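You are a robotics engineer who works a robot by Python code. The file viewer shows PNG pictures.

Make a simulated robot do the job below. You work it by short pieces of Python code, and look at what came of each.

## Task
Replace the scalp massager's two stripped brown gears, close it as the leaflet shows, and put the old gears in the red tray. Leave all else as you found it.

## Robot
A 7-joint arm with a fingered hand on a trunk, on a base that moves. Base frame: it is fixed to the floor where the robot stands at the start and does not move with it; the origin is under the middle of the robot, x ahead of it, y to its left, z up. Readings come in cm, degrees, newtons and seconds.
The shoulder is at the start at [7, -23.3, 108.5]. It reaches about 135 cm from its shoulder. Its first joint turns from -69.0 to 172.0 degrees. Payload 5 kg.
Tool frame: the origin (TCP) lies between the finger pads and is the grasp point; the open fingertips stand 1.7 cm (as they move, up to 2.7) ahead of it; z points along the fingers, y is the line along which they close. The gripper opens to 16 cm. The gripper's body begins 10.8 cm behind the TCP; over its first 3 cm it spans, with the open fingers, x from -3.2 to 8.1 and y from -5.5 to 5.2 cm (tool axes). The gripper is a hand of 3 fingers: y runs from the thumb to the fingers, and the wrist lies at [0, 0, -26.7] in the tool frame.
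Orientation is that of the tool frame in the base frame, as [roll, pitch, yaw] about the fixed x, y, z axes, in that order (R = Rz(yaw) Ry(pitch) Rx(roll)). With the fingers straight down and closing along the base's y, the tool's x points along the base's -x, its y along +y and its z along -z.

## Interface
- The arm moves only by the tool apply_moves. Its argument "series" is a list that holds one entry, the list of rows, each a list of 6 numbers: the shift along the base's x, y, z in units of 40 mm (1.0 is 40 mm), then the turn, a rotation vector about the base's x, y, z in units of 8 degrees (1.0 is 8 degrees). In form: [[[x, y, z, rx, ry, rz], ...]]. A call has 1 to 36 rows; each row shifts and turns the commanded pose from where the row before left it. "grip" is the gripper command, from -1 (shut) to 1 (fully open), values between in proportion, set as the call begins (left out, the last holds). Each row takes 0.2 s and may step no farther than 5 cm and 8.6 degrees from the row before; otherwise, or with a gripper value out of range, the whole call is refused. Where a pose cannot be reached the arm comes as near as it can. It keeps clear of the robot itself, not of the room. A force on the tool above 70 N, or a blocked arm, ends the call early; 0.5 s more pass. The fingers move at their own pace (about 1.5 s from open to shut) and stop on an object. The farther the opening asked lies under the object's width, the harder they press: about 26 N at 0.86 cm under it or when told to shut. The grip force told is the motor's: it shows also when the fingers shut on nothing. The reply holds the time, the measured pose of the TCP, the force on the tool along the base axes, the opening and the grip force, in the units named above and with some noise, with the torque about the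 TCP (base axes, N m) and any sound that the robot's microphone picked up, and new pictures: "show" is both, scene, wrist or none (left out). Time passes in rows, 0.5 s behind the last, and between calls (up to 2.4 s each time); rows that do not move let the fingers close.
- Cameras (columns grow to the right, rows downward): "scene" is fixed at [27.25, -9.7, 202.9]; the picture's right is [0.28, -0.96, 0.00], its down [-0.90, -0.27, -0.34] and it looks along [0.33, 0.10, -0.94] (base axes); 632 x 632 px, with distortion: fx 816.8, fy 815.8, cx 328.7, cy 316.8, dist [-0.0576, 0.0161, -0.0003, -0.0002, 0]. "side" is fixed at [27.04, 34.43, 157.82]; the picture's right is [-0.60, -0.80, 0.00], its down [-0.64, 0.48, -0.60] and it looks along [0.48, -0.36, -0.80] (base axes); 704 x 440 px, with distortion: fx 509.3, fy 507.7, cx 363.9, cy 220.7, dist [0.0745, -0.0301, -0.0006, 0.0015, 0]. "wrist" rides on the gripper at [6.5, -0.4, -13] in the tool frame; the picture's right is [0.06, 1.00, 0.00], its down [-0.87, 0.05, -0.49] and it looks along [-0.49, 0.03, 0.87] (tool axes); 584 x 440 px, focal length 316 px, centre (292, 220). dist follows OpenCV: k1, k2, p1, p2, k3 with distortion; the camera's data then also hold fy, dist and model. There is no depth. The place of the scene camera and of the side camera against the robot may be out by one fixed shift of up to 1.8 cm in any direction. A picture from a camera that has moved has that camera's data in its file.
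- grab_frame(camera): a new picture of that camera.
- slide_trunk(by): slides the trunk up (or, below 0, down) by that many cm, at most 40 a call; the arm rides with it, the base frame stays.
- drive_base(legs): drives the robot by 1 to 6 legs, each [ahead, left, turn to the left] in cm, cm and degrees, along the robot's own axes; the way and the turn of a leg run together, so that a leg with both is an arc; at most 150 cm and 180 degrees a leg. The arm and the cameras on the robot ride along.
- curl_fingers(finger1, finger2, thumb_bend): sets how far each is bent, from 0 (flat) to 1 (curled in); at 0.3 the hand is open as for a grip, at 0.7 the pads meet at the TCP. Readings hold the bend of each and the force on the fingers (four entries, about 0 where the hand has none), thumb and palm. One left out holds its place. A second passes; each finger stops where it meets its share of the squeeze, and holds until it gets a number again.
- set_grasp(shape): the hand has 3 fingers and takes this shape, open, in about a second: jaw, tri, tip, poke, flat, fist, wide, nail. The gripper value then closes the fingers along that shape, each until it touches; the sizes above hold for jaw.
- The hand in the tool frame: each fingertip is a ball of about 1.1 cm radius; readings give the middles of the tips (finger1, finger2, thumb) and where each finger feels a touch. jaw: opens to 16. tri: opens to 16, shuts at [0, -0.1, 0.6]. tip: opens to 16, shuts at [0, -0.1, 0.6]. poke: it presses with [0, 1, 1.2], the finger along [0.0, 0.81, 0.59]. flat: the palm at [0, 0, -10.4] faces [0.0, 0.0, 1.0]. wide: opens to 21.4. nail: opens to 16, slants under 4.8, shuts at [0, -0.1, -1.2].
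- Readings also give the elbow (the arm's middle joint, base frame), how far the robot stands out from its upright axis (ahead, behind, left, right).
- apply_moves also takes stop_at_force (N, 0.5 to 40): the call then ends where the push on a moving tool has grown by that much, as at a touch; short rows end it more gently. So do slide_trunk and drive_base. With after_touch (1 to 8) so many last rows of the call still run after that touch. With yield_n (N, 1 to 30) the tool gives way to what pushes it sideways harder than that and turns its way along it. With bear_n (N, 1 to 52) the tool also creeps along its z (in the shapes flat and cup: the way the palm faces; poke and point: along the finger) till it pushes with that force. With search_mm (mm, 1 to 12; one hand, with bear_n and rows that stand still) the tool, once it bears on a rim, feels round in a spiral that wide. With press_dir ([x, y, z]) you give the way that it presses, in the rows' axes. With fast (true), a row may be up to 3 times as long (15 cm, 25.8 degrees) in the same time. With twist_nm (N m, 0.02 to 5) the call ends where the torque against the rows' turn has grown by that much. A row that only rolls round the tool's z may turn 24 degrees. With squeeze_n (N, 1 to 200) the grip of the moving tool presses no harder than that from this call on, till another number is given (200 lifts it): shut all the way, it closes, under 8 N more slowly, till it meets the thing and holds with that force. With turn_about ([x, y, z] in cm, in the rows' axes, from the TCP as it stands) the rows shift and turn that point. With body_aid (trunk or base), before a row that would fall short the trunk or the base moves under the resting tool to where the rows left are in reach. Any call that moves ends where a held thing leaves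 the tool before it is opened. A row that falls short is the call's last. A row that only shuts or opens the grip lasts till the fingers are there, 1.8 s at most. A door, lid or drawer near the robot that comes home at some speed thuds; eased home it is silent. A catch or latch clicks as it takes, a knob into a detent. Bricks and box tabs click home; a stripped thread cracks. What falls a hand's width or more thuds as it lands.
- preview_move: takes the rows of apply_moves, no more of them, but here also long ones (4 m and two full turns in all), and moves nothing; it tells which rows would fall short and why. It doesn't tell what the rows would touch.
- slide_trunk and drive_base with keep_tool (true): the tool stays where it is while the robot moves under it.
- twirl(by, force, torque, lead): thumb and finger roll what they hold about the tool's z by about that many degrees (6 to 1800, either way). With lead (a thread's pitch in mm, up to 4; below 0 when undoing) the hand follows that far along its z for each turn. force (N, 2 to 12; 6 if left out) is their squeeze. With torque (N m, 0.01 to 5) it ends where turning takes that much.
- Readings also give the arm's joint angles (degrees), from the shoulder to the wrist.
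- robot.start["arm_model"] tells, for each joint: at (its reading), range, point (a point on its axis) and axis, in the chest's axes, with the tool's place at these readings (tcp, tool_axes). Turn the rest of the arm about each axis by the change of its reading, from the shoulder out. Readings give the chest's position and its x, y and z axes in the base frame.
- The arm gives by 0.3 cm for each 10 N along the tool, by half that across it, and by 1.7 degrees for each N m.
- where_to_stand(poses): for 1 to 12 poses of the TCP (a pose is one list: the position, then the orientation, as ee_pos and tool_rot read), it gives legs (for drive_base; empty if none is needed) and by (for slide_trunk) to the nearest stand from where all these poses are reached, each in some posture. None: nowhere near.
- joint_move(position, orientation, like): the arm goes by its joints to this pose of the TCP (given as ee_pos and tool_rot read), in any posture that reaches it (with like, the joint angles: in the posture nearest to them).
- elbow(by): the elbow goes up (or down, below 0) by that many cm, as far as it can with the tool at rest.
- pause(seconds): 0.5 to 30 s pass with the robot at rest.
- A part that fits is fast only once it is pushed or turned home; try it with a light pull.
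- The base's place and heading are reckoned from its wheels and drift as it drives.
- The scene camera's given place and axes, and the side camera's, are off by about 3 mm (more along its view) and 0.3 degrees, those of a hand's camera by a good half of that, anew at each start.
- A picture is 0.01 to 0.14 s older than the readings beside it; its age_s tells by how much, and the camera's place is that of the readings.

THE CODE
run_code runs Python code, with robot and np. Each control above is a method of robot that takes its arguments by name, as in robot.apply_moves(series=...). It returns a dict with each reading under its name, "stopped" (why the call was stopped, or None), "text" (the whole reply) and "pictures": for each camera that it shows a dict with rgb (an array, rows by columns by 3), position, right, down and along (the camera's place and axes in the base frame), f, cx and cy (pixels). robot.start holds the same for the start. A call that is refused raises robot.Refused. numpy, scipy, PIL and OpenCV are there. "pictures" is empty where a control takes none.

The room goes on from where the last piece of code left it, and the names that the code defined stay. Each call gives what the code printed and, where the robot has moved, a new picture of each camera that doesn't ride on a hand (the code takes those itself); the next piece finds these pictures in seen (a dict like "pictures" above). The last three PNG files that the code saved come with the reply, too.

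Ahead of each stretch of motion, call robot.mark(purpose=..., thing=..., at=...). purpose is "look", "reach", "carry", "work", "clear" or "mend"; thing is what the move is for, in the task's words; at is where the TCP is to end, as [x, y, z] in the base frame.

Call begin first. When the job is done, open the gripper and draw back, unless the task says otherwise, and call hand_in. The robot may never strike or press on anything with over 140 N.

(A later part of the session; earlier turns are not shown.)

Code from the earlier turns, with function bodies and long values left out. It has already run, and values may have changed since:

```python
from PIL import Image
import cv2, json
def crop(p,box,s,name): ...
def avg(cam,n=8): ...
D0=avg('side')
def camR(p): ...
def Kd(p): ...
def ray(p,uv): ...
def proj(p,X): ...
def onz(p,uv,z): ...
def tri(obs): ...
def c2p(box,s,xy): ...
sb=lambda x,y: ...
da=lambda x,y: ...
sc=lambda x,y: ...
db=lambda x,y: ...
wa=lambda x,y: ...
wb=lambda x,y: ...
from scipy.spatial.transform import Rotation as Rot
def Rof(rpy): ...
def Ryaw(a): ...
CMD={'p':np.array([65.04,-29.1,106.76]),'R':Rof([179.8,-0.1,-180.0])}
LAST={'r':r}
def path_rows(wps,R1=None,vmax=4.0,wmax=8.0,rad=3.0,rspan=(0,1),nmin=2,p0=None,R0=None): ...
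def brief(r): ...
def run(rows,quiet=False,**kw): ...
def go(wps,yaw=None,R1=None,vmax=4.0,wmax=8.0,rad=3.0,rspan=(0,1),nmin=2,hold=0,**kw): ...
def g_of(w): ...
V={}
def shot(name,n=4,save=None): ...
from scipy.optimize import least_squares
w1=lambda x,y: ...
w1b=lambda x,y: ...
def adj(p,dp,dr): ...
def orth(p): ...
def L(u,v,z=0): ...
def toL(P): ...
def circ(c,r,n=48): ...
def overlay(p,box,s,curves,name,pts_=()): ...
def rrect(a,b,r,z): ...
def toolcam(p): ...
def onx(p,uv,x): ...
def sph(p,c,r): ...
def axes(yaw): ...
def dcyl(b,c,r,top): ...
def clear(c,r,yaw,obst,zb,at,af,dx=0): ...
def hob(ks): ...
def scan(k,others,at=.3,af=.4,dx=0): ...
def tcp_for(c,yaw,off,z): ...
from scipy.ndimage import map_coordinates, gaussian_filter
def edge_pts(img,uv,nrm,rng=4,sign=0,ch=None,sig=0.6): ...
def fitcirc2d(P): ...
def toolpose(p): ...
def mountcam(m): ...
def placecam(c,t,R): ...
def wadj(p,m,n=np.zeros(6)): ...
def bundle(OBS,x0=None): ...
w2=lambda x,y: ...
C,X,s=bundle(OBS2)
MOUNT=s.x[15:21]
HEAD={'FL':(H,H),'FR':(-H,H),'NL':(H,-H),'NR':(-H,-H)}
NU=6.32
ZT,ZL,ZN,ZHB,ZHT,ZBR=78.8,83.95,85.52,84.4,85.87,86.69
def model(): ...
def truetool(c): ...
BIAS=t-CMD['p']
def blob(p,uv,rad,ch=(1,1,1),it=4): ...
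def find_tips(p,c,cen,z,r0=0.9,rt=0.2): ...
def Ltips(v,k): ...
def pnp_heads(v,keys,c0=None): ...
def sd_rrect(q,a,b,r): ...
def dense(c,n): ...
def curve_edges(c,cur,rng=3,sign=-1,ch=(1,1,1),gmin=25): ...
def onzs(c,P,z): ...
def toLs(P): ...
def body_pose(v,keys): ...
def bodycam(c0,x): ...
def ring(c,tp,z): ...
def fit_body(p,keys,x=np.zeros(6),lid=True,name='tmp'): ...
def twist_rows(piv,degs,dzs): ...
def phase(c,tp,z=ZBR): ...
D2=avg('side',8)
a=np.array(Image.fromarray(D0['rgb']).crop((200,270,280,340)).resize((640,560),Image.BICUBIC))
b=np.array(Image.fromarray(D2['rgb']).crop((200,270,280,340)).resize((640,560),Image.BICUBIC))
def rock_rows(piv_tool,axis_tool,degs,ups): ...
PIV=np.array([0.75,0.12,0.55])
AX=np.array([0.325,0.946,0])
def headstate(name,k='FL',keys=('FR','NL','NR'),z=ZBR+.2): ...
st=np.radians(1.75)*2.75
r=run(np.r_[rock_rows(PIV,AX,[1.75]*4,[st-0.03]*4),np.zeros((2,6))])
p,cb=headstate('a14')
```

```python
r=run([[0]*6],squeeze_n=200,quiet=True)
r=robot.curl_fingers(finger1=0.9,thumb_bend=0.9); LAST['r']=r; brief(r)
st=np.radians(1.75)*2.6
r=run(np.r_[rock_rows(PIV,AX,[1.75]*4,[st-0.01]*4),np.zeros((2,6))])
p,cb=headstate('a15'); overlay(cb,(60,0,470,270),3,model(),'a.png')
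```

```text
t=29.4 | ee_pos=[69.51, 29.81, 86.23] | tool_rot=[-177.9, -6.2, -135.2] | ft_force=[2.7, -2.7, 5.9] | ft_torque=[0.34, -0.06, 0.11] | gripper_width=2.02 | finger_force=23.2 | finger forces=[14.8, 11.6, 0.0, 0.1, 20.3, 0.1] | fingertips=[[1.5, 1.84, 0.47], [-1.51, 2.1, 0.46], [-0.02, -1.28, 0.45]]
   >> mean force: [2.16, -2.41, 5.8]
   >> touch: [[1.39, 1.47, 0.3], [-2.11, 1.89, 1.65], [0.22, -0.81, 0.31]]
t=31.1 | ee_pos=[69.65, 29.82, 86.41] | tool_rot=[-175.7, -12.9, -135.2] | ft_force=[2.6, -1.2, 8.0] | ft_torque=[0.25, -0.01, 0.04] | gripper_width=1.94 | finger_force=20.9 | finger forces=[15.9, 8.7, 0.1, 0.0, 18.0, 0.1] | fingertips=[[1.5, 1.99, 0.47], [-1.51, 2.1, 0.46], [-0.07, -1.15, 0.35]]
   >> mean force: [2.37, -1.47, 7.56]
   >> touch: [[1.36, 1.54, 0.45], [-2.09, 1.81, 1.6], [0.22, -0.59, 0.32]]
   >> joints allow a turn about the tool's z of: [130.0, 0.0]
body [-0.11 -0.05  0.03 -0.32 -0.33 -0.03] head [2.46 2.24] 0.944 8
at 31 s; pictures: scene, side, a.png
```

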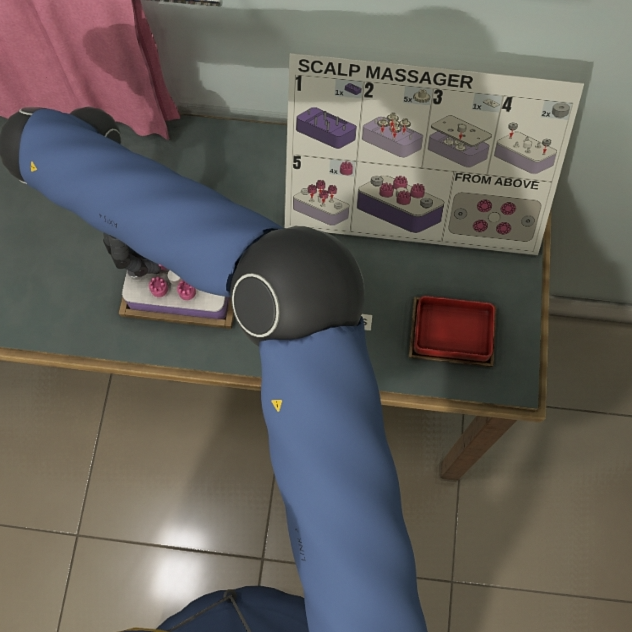

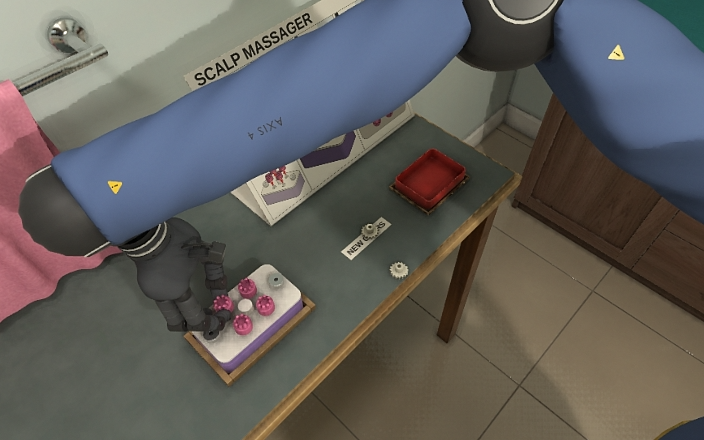

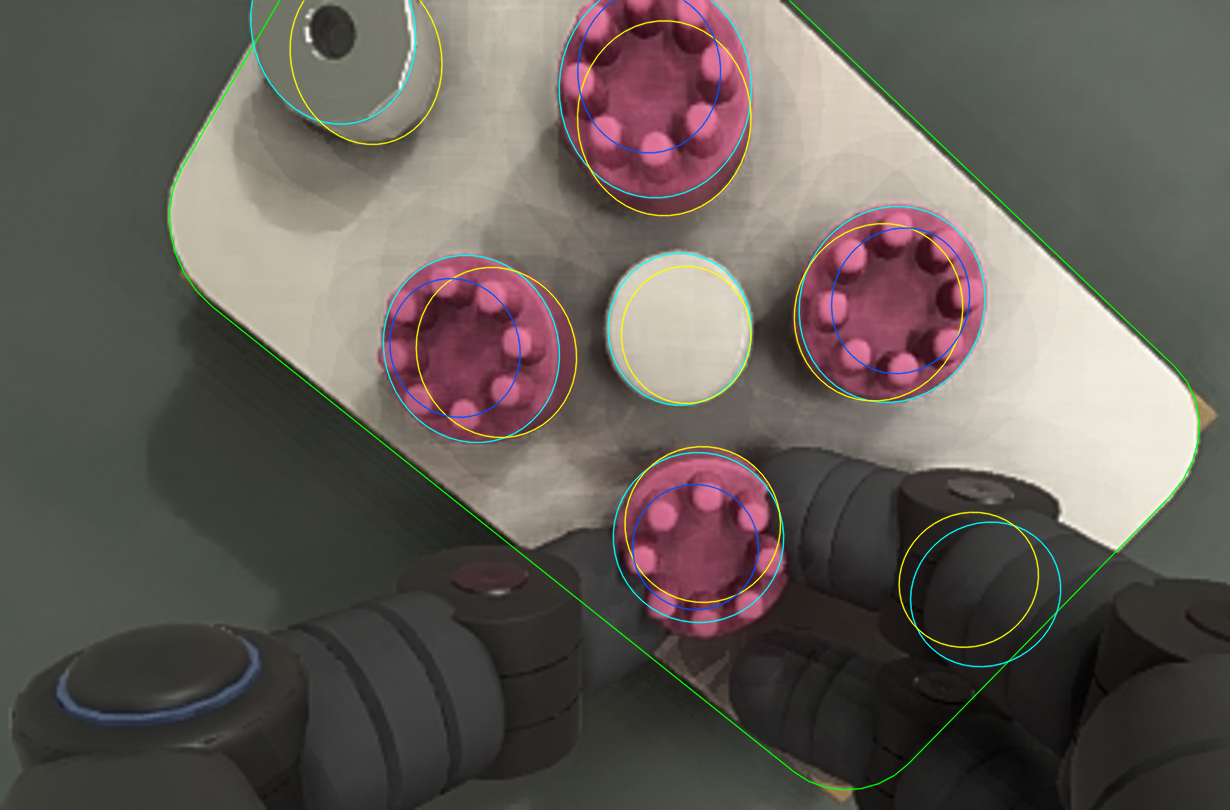

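```python
crop(V['a15'],(220,120,380,250),7,'b.png')
r=go([CMD['p']+[0.03,0,0.55]],vmax=0.15,hold=3)
p,cb=headstate('a16',z=ZBR+.8); overlay(cb,(60,0,470,270),3,model(),'a.png')
```

```text
t=32.8 | ee_pos=[69.69, 29.82, 86.66] | tool_rot=[-175.2, -13.1, -135.4] | ft_force=[2.3, -0.8, -0.1] | ft_torque=[0.0, -0.04, 0.07] | gripper_width=1.95 | finger_force=18.1 | finger forces=[16.1, 0.3, 0.0, 0.1, 19.2, 0.0] | fingertips=[[1.5, 1.99, 0.47], [-1.47, 2.27, 0.66], [-0.07, -1.15, 0.35]]
   >> mean force: [2.81, -1.63, 0.09]
   >> touch: [[1.47, 1.7, 0.4], [-2.13, 2.17, 1.91], [0.21, -0.59, 0.26]]
   >> joints allow a turn about the tool's z of: [130.0, 0.0]
   >> heard: pop
body [-0.1  -0.01 -0.01 -0.18 -0.39 -0.09] head [2.52 2.27] 0.964 8
at 33 s; pictures: scene, side, b.png, a.png
```

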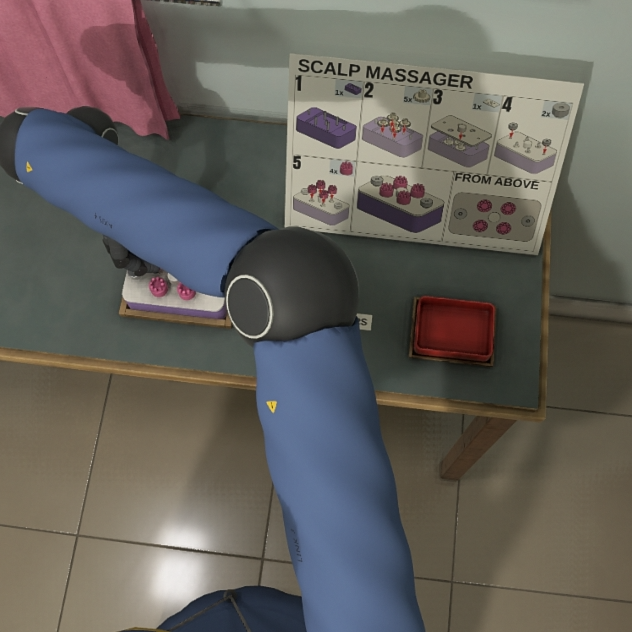

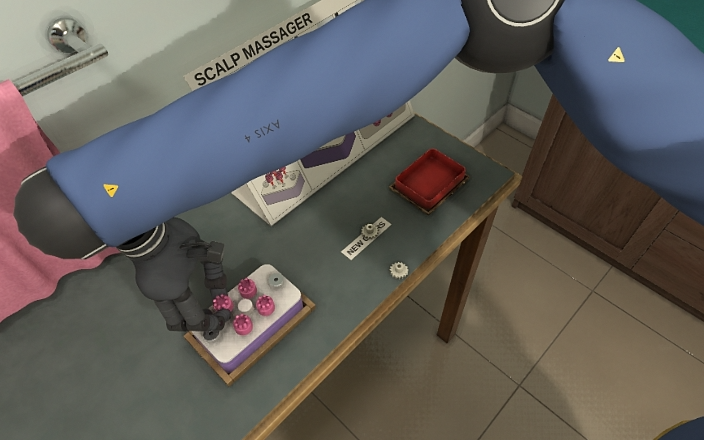

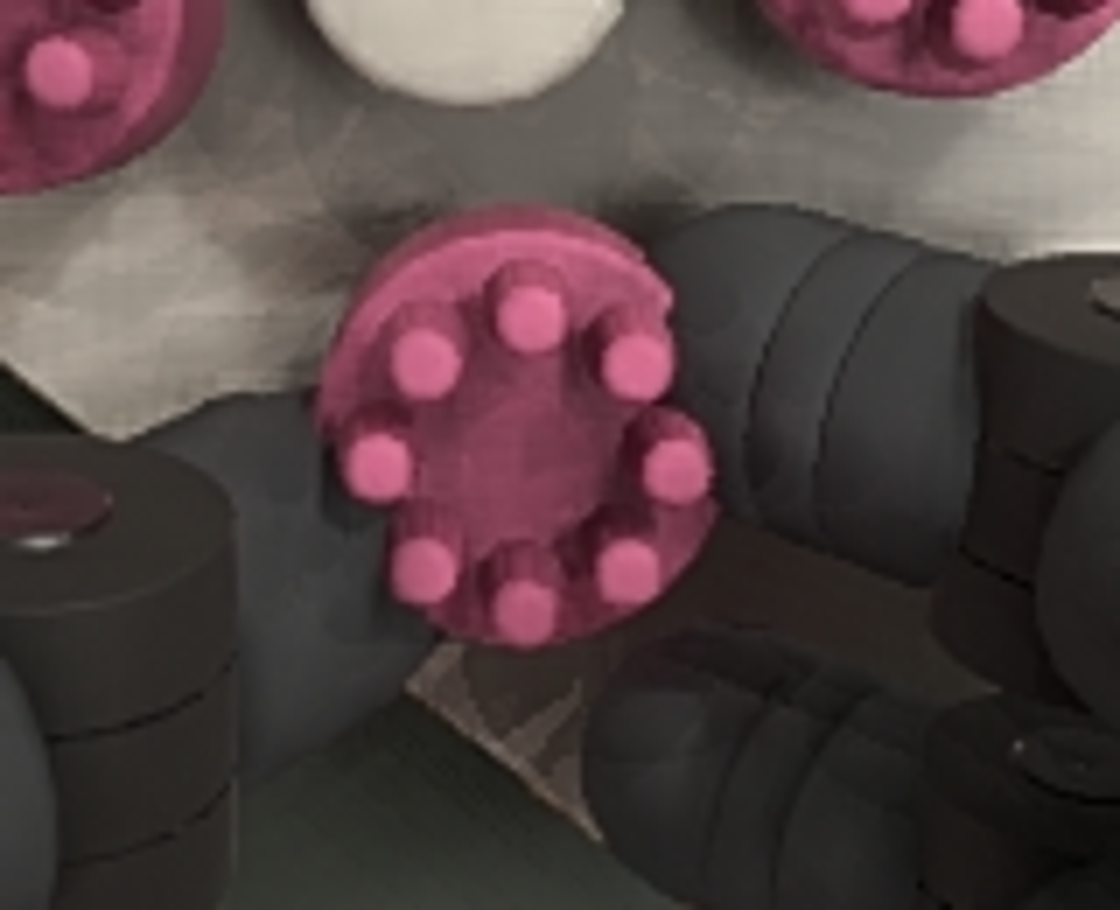

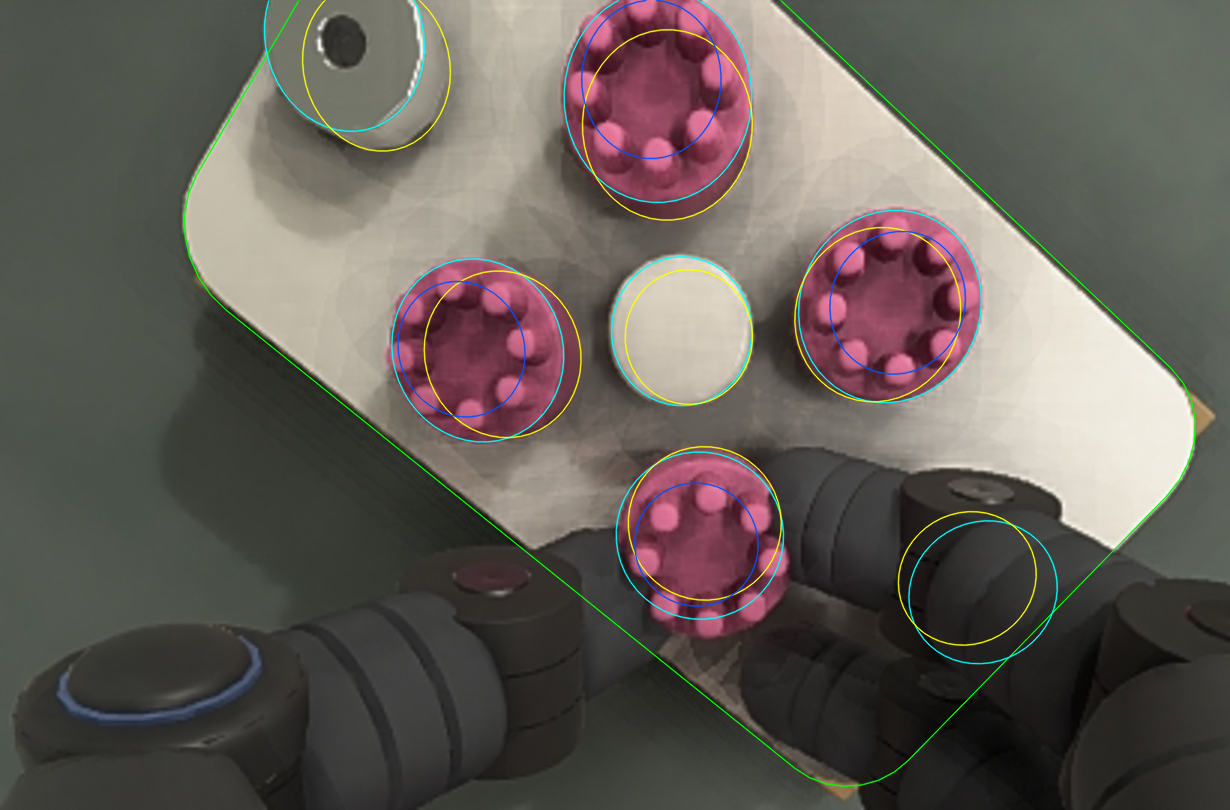

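```python
r=go([CMD['p']+[0.1,-0.06,0.15],CMD['p']+[0.12,-0.08,2.4]],vmax=0.6,rad=.1,stop_at_force=6)
p=shot('a17',save='a.png')
```

```text
t=35.1 | ee_pos=[69.74, 29.57, 89.22] | tool_rot=[-175.3, -13.2, -135.4] | ft_force=[0.5, -0.1, -1.2] | ft_torque=[0.01, 0.03, -0.02] | gripper_width=1.95 | finger_force=16.9 | finger forces=[17.1, 0.0, 0.0, 0.0, 17.1, 0.0] | fingertips=[[1.48, 2.16, 0.54], [-1.47, 2.27, 0.66], [0.01, -1.01, 0.08]]
   >> touch: [[1.4, 1.72, 0.41], -, [0.18, -0.48, 0.3]]
   >> joints allow a turn about the tool's z of: [140.0, 0.0]
at 35 s; pictures: scene, side, a.png
```

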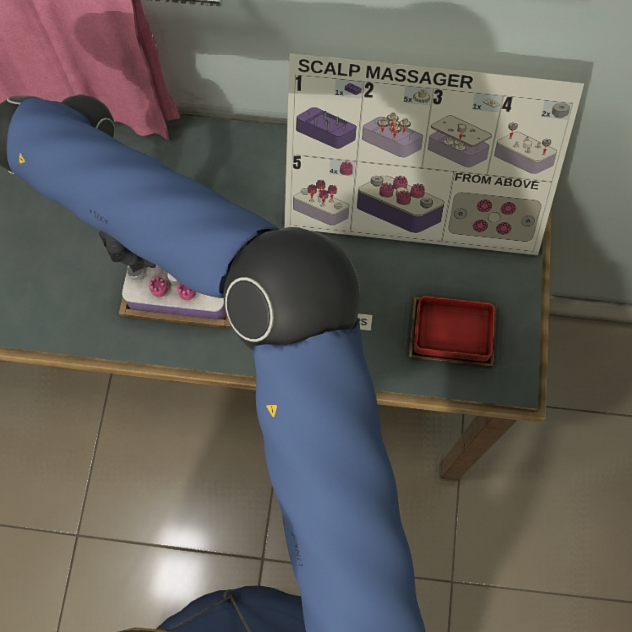

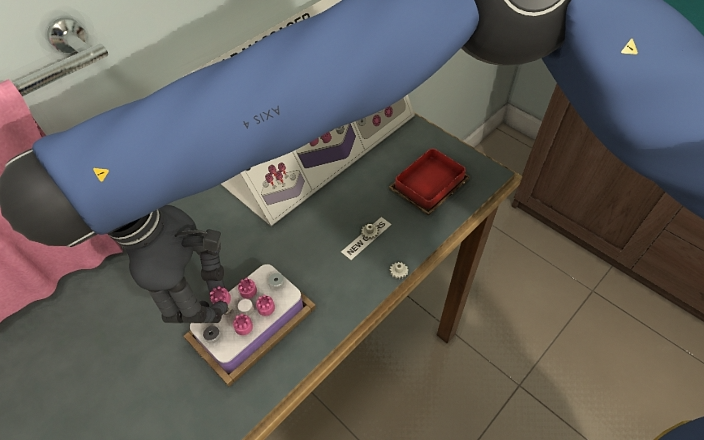

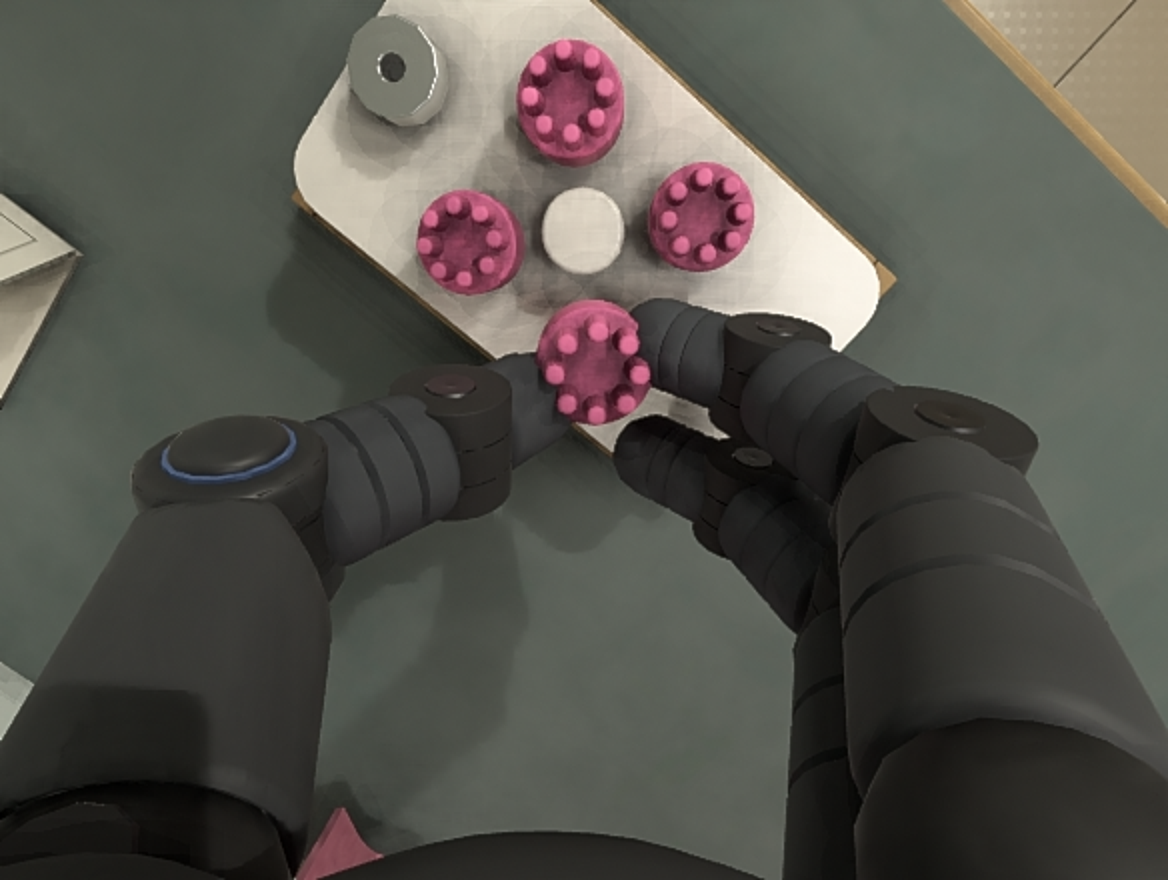

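```python
def tcam(p):
    q=mountcam(MOUNT); q['rgb']=p['rgb']; return q
def tips_px(p,uv0,sc_,n=8,rt=.2):
    from scipy.ndimage import maximum_filter
    f=p['rgb'].astype(float); pink=np.clip((f[...,0]-f[...,1])/45,0,1)*(f[...,0]+f[...,2])
    g=gaussian_filter(pink,rt*sc_*.5)-gaussian_filter(pink,rt*sc_*1.2)
    ys,xs=np.nonzero((g==maximum_filter(g,int(rt*sc_*2)+1))&(g>3))
    o=sorted([(g[y,x],(x,y)) for x,y in zip(xs,ys) if .5*sc_<np.hypot(x-uv0[0],y-uv0[1])<1.25*sc_],reverse=True)[:n]
    return np.array([blob(p,u,rt*sc_,(1,.5,1)) for _,u in o])
def frame_from_axis(a):
    a=a/np.linalg.norm(a); e1=np.cross([0,1,0],a); e1/=np.linalg.norm(e1); return e1,np.cross(a,e1),a
def circ3(c,a,r,n=48):
    e1,e2,_=frame_from_axis(a); t=np.linspace(0,2*np.pi,n+1); return c+r*(np.outer(np.cos(t),e1)+np.outer(np.sin(t),e2))
def onplane(c,P,o,a):
    K,d=Kd(c); n=cv2.undistortPoints(np.array(P,float).reshape(-1,1,2),K,d).reshape(-1,2); v=np.c_[n,np.ones(len(n))]@camR(c)
    return c['position']+v*(((o-c['position'])@a)/(v@a))[:,None]
def head_in_hand(p,uv0,x0,name=None):
    "x: tip-ring centre (tool) and the axis' lean (pointing down the head)"
    c=tcam(p); tp=tips_px(p,uv0,23.); x=np.array(x0,float); Et=Eb=np.zeros((0,2))
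    for it in range(4):
        def res(x):
            a=np.r_[x[3:5],1]; a/=np.linalg.norm(a); e=[(np.linalg.norm(onplane(c,tp,x[:3],a)-x[:3],axis=1)-.9)/.015,(x[3:5]-x0[3:5])/.25]
            for E_,h in((Et,.85),(Eb,2.33)):
                if len(E_): e.append((np.linalg.norm(onplane(c,E_,x[:3]+a*h,a)-x[:3]-a*h,axis=1)-1.345)/.05)
            return np.concatenate(e)
        x=least_squares(res,x,loss='cauchy').x; a=np.r_[x[3:5],1]; a/=np.linalg.norm(a)
        cb_=circ3(x[:3]+a*2.33,a,1.345)[:-1]; ct=circ3(x[:3]+a*.85,a,1.345)[:-1]
        Eb=curve_edges(c,cb_,3,-1,(1,-1,0),6); Et=curve_edges(c,ct,3,-1,(1,-1,0),6)
        mb,mt=proj(c,x[:3]+a*2.33),proj(c,x[:3]+a*.85); dd=(mb-mt)/max(np.linalg.norm(mb-mt),1e-6)
        Eb=Eb[(Eb-mb)@dd>14]; Et=Et[(Et-mt)@dd<-10]
    if name: overlay(c,(230,120,370,240),8,[(circ3(x[:3],a,.9),3),(circ3(x[:3]+a*.85,a,1.345),1),(circ3(x[:3]+a*2.33,a,1.345),2)],name)
    return x[:3],a,len(tp)
o,a,n=head_in_hand(V['a17'],(298,186),np.array([0.9,0.6,-.7,-.2,.05]),'a.png'); print(o.round(2),a.round(3),n,'bottom',(o+a*2.33).round(2),'axis in base',CMD['R'].apply(a).round(3))
print(CMD['p']+BIAS,toolpose(V['a17'])[0],LAST['r']['joint angles'])
```

```text
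[ 1.16  0.55 -0.71] [-0.205 -0.025  0.978] 8 bottom [0.68 0.49 1.57] axis in base [ 0.056 -0.09  -0.994]
[69.58764963 29.73598692 89.14512368] [69.68742155 29.62350995 89.21152775] [123.9, -21.7, -120.7, 69.4, -76.7, 49.6, 36.2]
at 35 s; pictures: a.png
```

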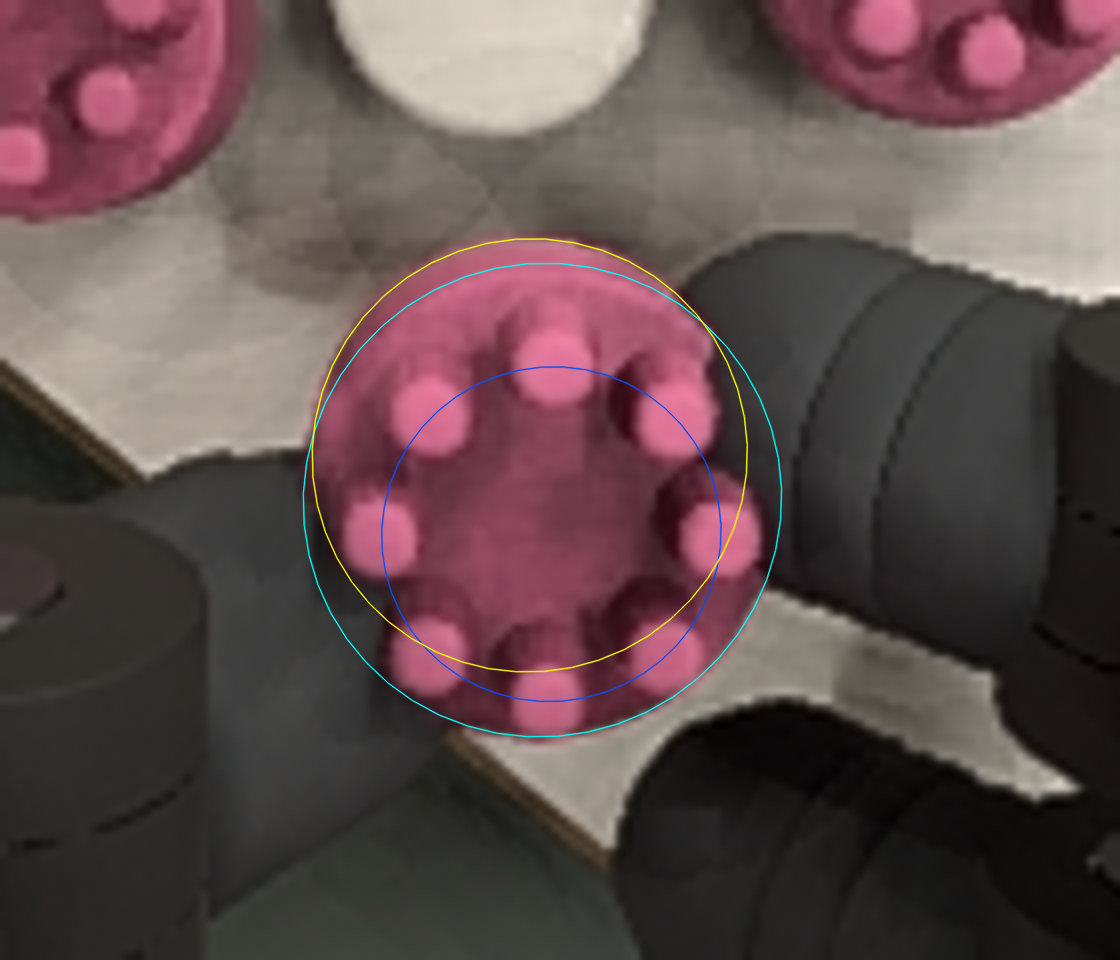

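```python
PARK={'FL':L(15.5,3.5)}
tg=tcp_for(PARK['FL'],45,(0.7,0.5),81.3)
wps=[CMD['p']+[-0.3,2,1.5],tg-BIAS+[0,-1.5,9],tg-BIAS]
rows,_,_=path_rows(wps,Ryaw(45),vmax=2.5,rad=3,rspan=(0.05,.7))
pv=robot.preview_move(series=[rows.tolist()])['text']; print(len(rows),pv)
if pv.startswith('every row'):
    robot.mark(purpose='carry',thing='pink head (far left): set it on the table',at=(tg-[0,0,.65]).tolist())
    r=run(rows); p=shot('a18',save='a.png'); print(r['joint angles'])
```

```text
11 every row is in reach
fingertips at the last pose, as now bent (base frame): [[66.2, 43.2, 80.8], [68.3, 45.4, 80.7], [69.5, 42.0, 81.1]]
t=37.8 | ee_pos=[68.73, 42.84, 81.3] | tool_rot=[-179.8, -0.2, -134.9] | ft_force=[-0.2, -0.2, -0.5] | ft_torque=[-0.03, 0.01, 0.01] | gripper_width=1.93 | finger_force=16.9 | finger forces=[17.1, 0.0, 0.0, 0.1, 17.2, 0.0] | fingertips=[[1.48, 2.16, 0.54], [-1.47, 2.27, 0.66], [0.01, -1.01, 0.08]]
   >> touch: [[1.41, 1.72, 0.47], -, [0.23, -0.51, 0.15]]
   >> joints allow a turn about the tool's z of: [130.0, -210.0]
[110.9, -23.5, -108.4, 64.7, -73.8, 28.3, 44.1]
at 38 s; pictures: scene, side, a.png
```

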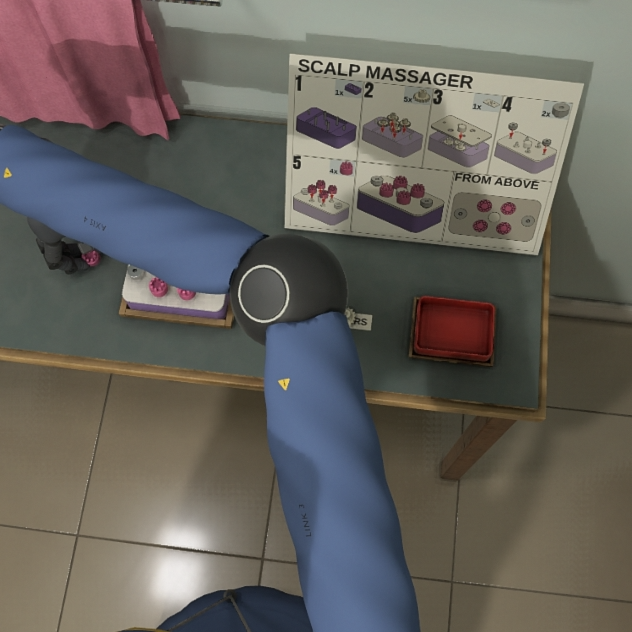

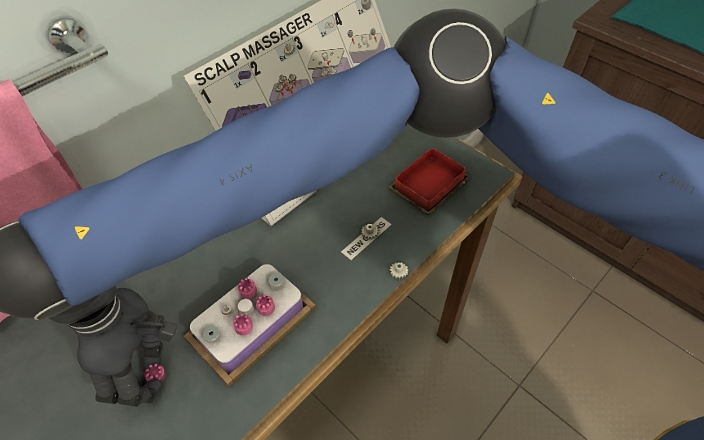

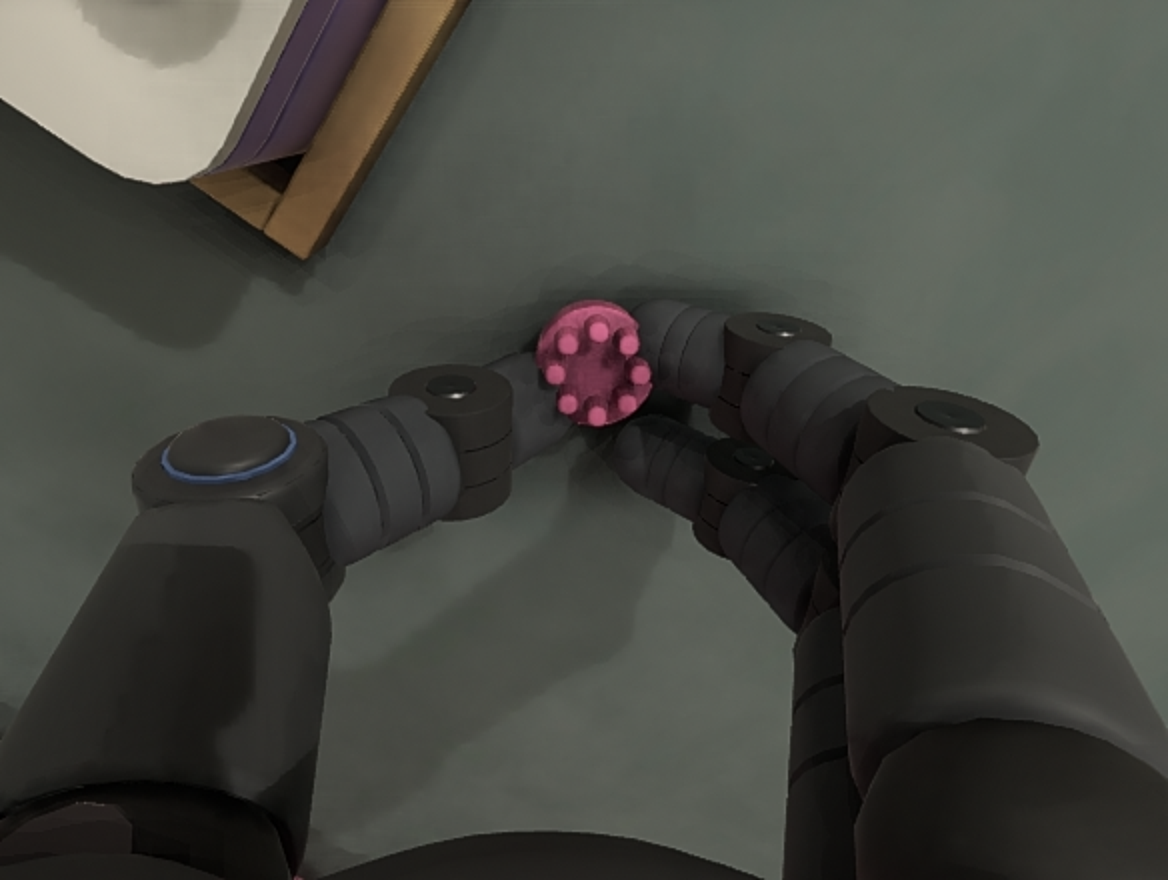

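```python
def touch_down(dz,f=3,v=0.25,**kw):
    "go down at most dz; keeps the commanded height in step after a stop"
    z0c=CMD['p'][2]; z0=LAST['r']['ee_pos'][2]; b=BIAS[2]
    n=max(2,int(np.ceil(dz/v))); r=run([[0,0,-dz/n/4,0,0,0]]*n,stop_at_force=f,**kw)
    if r['stopped']: CMD['p'][2]=r['ee_pos'][2]-b-0.03*max(r['ft_force'][2],0)
    return r
print(tg)
r=touch_down(1.2)
robot.mark(purpose='clear',thing='pink head (far left)',at=(CMD['p']+BIAS+[0,0,8]).tolist())
r=run([[0]*6],grip=g_of(3.4))
p=shot('a19',save='a.png')
D3=avg('side',8); crop(D3,(185,255,315,375),9,'b.png')
```

```text
[68.71243823 42.77368728 81.3       ]
t=38.9 | ee_pos=[68.88, 42.75, 80.99] | tool_rot=[-179.8, -0.2, -134.9] | ft_force=[0.4, 0.3, 0.3] | ft_torque=[-0.02, 0.04, 0.02] | gripper_width=1.93 | finger_force=17.7 | finger forces=[17.2, 0.0, 0.1, 0.1, 17.2, 0.0] | fingertips=[[1.48, 2.16, 0.54], [-1.47, 2.27, 0.66], [0.01, -1.01, 0.08]]
   >> touch: [[1.46, 1.8, 0.56], -, [0.23, -0.49, 0.13]]
   >> joints allow a turn about the tool's z of: [130.0, -210.0]
   >> stopped in row 3: the force on the tool changed by as much as was asked; the commanded pose now lies on the row's line, as far along as the tool got
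   STOPPED: stopped in row 3: the force on the tool changed by as much as was asked; the commanded pose now lies on the row's line, as far along as the tool got
t=40.1 | ee_pos=[68.78, 42.8, 81.04] | tool_rot=[-179.8, -0.1, -134.7] | ft_force=[-1.3, 1.0, 1.4] | ft_torque=[0.08, 0.03, 0.0] | gripper_width=3.53 | finger_force=0.0 | finger forces=[0.0, 1.6, 0.1, 0.0, 0.0, 0.1] | fingertips=[[1.5, 2.92, 0.64], [-1.52, 2.94, 0.68], [-0.05, -2.76, 0.4]]
   >> mean force: [0.14, 0.3, 0.46]
   >> touch: [-, [-1.59, 2.66, 1.95], -]
   >> joints allow a turn about the tool's z of: [130.0, -210.0]
at 40 s; pictures: scene, side, a.png, b.png
```

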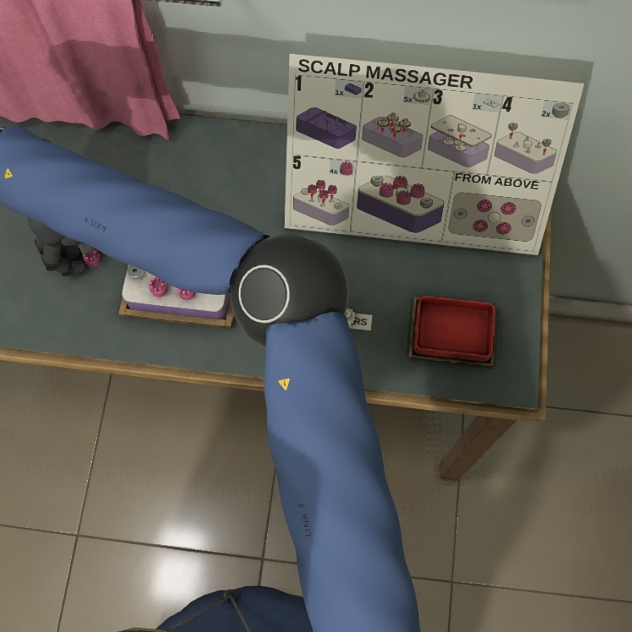

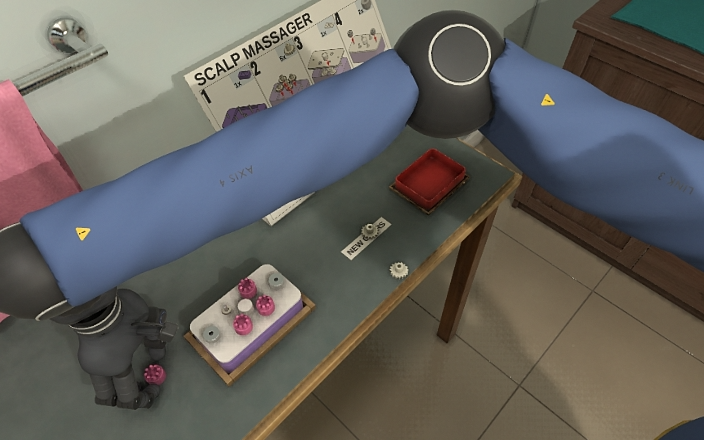

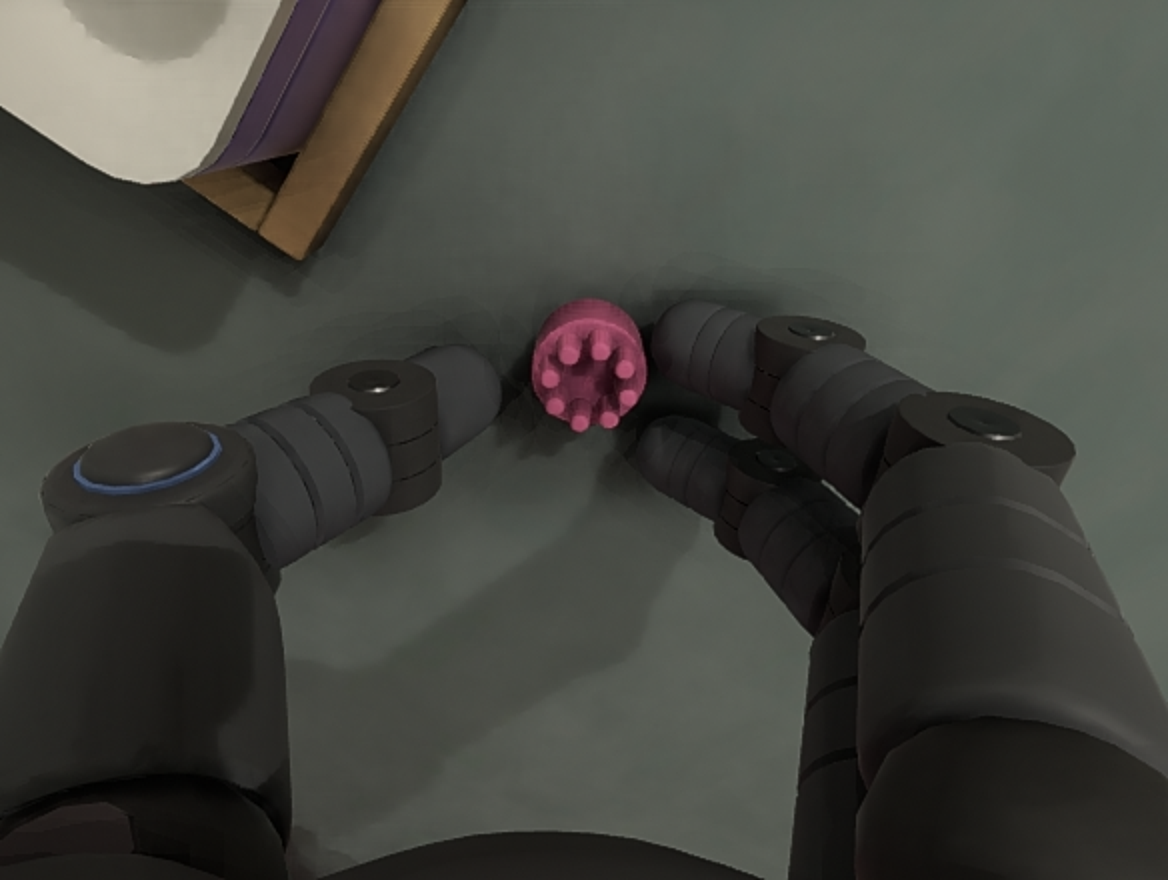

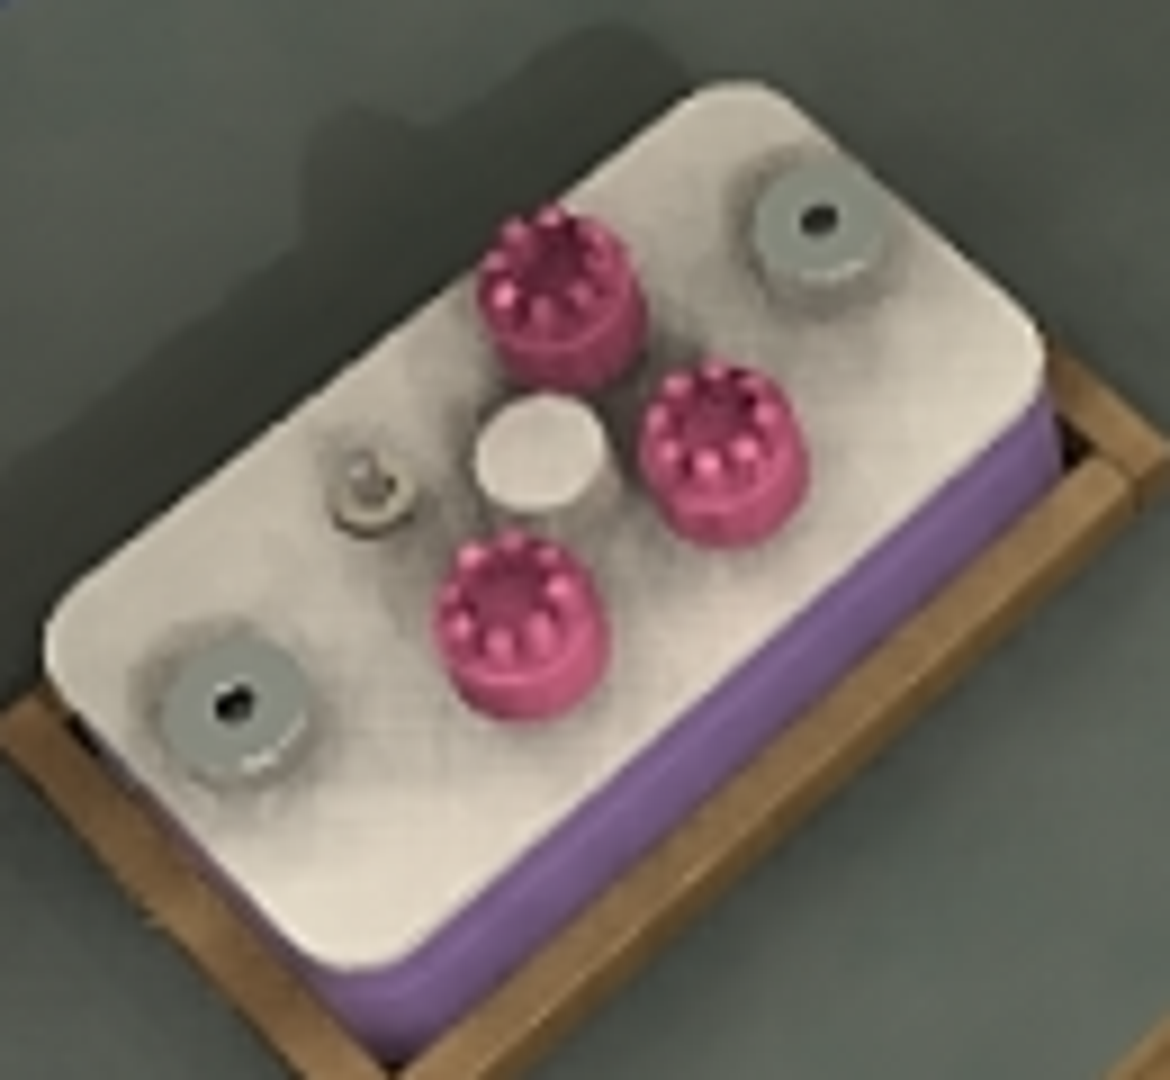

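```python
def head_on_table(p,guess,z=81.1):
    c=wadj(p,MOUNT); tp=find_tips(p,c,guess,z); f=ring(c,tp,z); z2=c['position'][2]-(c['position'][2]-z)*0.9/f[2]
    return ring(c,tp,z),z2,ring(c,tp,z2),len(tp)
t,R=toolpose(V['a19']); g=t+R.apply([0.75,0.45,0]); print(head_on_table(V['a19'],g))
c=wadj(V['a19'],MOUNT); f=ring(c,find_tips(V['a19'],c,g,81.1),81.1)
overlay(c,(230,120,370,240),8,[(circ(np.r_[f[:2],81.1],.9),3),(circ(np.r_[f[:2],81.1-.82],1.33),1),(circ(np.r_[f[:2],78.8],1.33),2)],'a.png')
cD=dict(C['D']); cD['rgb']=D3['rgb']
P0=L(*HEAD['FL'])
overlay(cD,(205,290,250,330),24,[(circ(P0+[0,0,83.95],.8),0),(circ(P0+[0,0,84.35],.68),1),(circ(P0+[0,0,85.2],.25),2)],'b.png')
def foot(c,yaw,at,af,y2,dx=0.75,yc=0.1):
    ex,ey=axes(yaw); P=lambda x,y:c[:2]+(x-dx)*ex+(y-yc)*ey
    out=[]
    for x,y,sg in((1.5,2.2,1),(-1.5,2.2,1),(0,-2.42,-1)):
        out.append([(P(x,y),0.85),(P(x,y+sg*.45),.9),(P(x,y-sg*.5),.75)])
    return out,P(-1.9,2.05)
def brace_scan(c,obst,holes):
    o=[]
    for yaw in range(-70,272,4):
        fs,b=foot(c,yaw,0,0,0); m=min(np.linalg.norm(q-oc[:2])-rq-orr for f in fs for q,rq in f for oc,orr in obst)
        u,v=toL(b); edge=-sd_rrect(np.array([[u,v]]),8.05,4.65,1.45)[0]; hl=min([np.linalg.norm(b-h[:2])-.85 for h in holes]+[9])
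        if m>0 and edge>.35 and hl>.2: o.append(f"{yaw}:{m:.2f}/{edge:.1f}")
    return ' '.join(o)
def obst_for(k,heads,nuts=(1,-1)):
    ob=[(L(0,0),1.08)]+[(L(s_*NU,0),1.18) for s_ in nuts]+[(L(*HEAD[h]),1.33 if h in heads else .3) for h in HEAD if h!=k]
    return ob,[L(*HEAD[h]) for h in HEAD if h not in heads and h!=k]
for k,hs in(('FR',['NR','NL']),('NL',['NR','FR']),('NR',['NL','FR']),('NR',['NL']),('NR',['FR']),('FR',['NR']),('NL',['NR']),('NL',[]),('NR',[]),('FR',[])):
    print(k,hs,brace_scan(L(*HEAD[k]),*obst_for(k,hs)))
for s_ in(1,-1): print('nut',s_,brace_scan(L(s_*NU,0),*obst_for(None,[],(-s_,))))
```

```text
(array([68.06116324, 42.76874269,  0.91373174]), np.float64(81.29500638745763), array([68.00353138, 42.70104145,  0.89999822]), 8)
FR ['NR', 'NL'] 178:0.05/3.9
NL ['NR', 'FR'] 82:0.16/1.4 86:0.14/1.2 90:0.17/1.0 94:0.24/0.8 98:0.35/0.6 102:0.50/0.4
NR ['NL', 'FR'] 214:0.07/0.8 218:0.17/1.0 222:0.29/1.2 226:0.43/1.5 230:0.31/1.7 234:0.08/1.9
NR ['NL'] 86:0.01/1.2 214:0.07/0.8 218:0.17/1.0 222:0.29/1.2 226:0.43/1.5 230:0.31/1.7 234:0.08/1.9
NR ['FR'] 214:0.07/0.8 218:0.17/1.0 222:0.29/1.2 226:0.43/1.5 230:0.31/1.7 234:0.08/1.9
FR ['NR'] 178:0.05/3.9
NL ['NR'] 82:0.16/1.4 86:0.14/1.2 90:0.17/1.0 94:0.24/0.8 98:0.35/0.6 102:0.50/0.4
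NL [] -26:0.00/3.6 -22:0.08/3.6 -18:0.18/3.6 -14:0.27/3.6 -10:0.19/3.7 -6:0.14/3.8 -2:0.05/3.9 82:0.16/1.4 86:0.14/1.2 90:0.17/1.0 94:0.24/0.8 98:0.35/0.6 102:0.50/0.4
NR [] 62:0.03/2.5 66:0.21/2.3 70:0.41/2.1 74:0.33/1.9 78:0.22/1.6 82:0.16/1.4 86:0.13/1.2 214:0.07/0.8 218:0.17/1.0 222:0.29/1.2 226:0.43/1.5 230:0.31/1.7 234:0.08/1.9
FR [] 154:0.00/3.6 158:0.08/3.6 162:0.18/3.6 166:0.27/3.6 170:0.19/3.7 174:0.14/3.8 178:0.05/3.9 262:0.16/1.4 266:0.14/1.2 270:0.17/1.0
nut 1 -70:1.14/2.3 -66:1.28/2.1 -62:1.31/2.0 -58:1.12/1.8 -54:0.94/1.7 -50:0.78/1.6 -46:0.64/1.5 -42:0.53/1.5 -38:0.45/1.4 -34:0.41/1.4 -30:0.42/1.4 -26:0.46/1.4 -22:0.55/1.4 -18:0.67/1.2 -14:0.81/1.0 -10:0.98/0.8 -6:1.16/0.6 -2:1.13/0.4 130:1.02/0.4 134:0.93/0.6 138:0.86/0.9 142:0.82/1.1 146:0.81/1.3 150:0.83/1.4 154:0.88/1.4 158:0.96/1.4 162:1.06/1.4 166:1.18/1.4 170:1.31/1.5 174:1.18/1.6 178:0.95/1.7 182:0.74/1.8 186:0.54/1.9 190:0.36/2.0 194:0.22/2.1 198:0.12/2.3 202:0.07/2.5 206:0.08/2.6 210:0.16/2.8 214:0.28/3.0 218:0.43/3.2 222:0.62/3.4 226:0.81/3.7 230:0.94/3.9 234:0.95/4.1 238:0.75/4.3 242:0.55/4.6 246:0.37/4.5 250:0.23/4.3 254:0.12/4.1 258:0.07/3.8 262:0.08/3.6 266:0.15/3.4 270:0.27/3.2
nut -1 -50:1.02/0.4 -46:0.93/0.6 -42:0.86/0.9 -38:0.82/1.1 -34:0.81/1.3 -30:0.83/1.4 -26:0.88/1.4 -22:0.96/1.4 -18:1.06/1.4 -14:1.18/1.4 -10:1.31/1.5 -6:1.18/1.6 -2:0.95/1.7 2:0.74/1.8 6:0.54/1.9 10:0.36/2.0 14:0.22/2.1 18:0.12/2.3 22:0.07/2.5 26:0.08/2.6 30:0.16/2.8 34:0.28/3.0 38:0.43/3.2 42:0.62/3.4 46:0.81/3.7 50:0.94/3.9 54:0.95/4.1 58:0.75/4.3 62:0.55/4.6 66:0.37/4.5 70:0.23/4.3 74:0.12/4.1 78:0.07/3.8 82:0.08/3.6 86:0.15/3.4 90:0.27/3.2 94:0.43/3.0 98:0.61/2.8 102:0.80/2.6 106:0.96/2.4 110:1.14/2.3 114:1.28/2.1 118:1.31/2.0 122:1.12/1.8 126:0.94/1.7 130:0.78/1.6 134:0.64/1.5 138:0.53/1.5 142:0.45/1.4 146:0.41/1.4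 150:0.42/1.4 154:0.46/1.4 158:0.55/1.4 162:0.67/1.2 166:0.81/1.0 170:0.98/0.8 174:1.16/0.6 178:1.13/0.4
at 40 s; pictures: a.png, b.png
```

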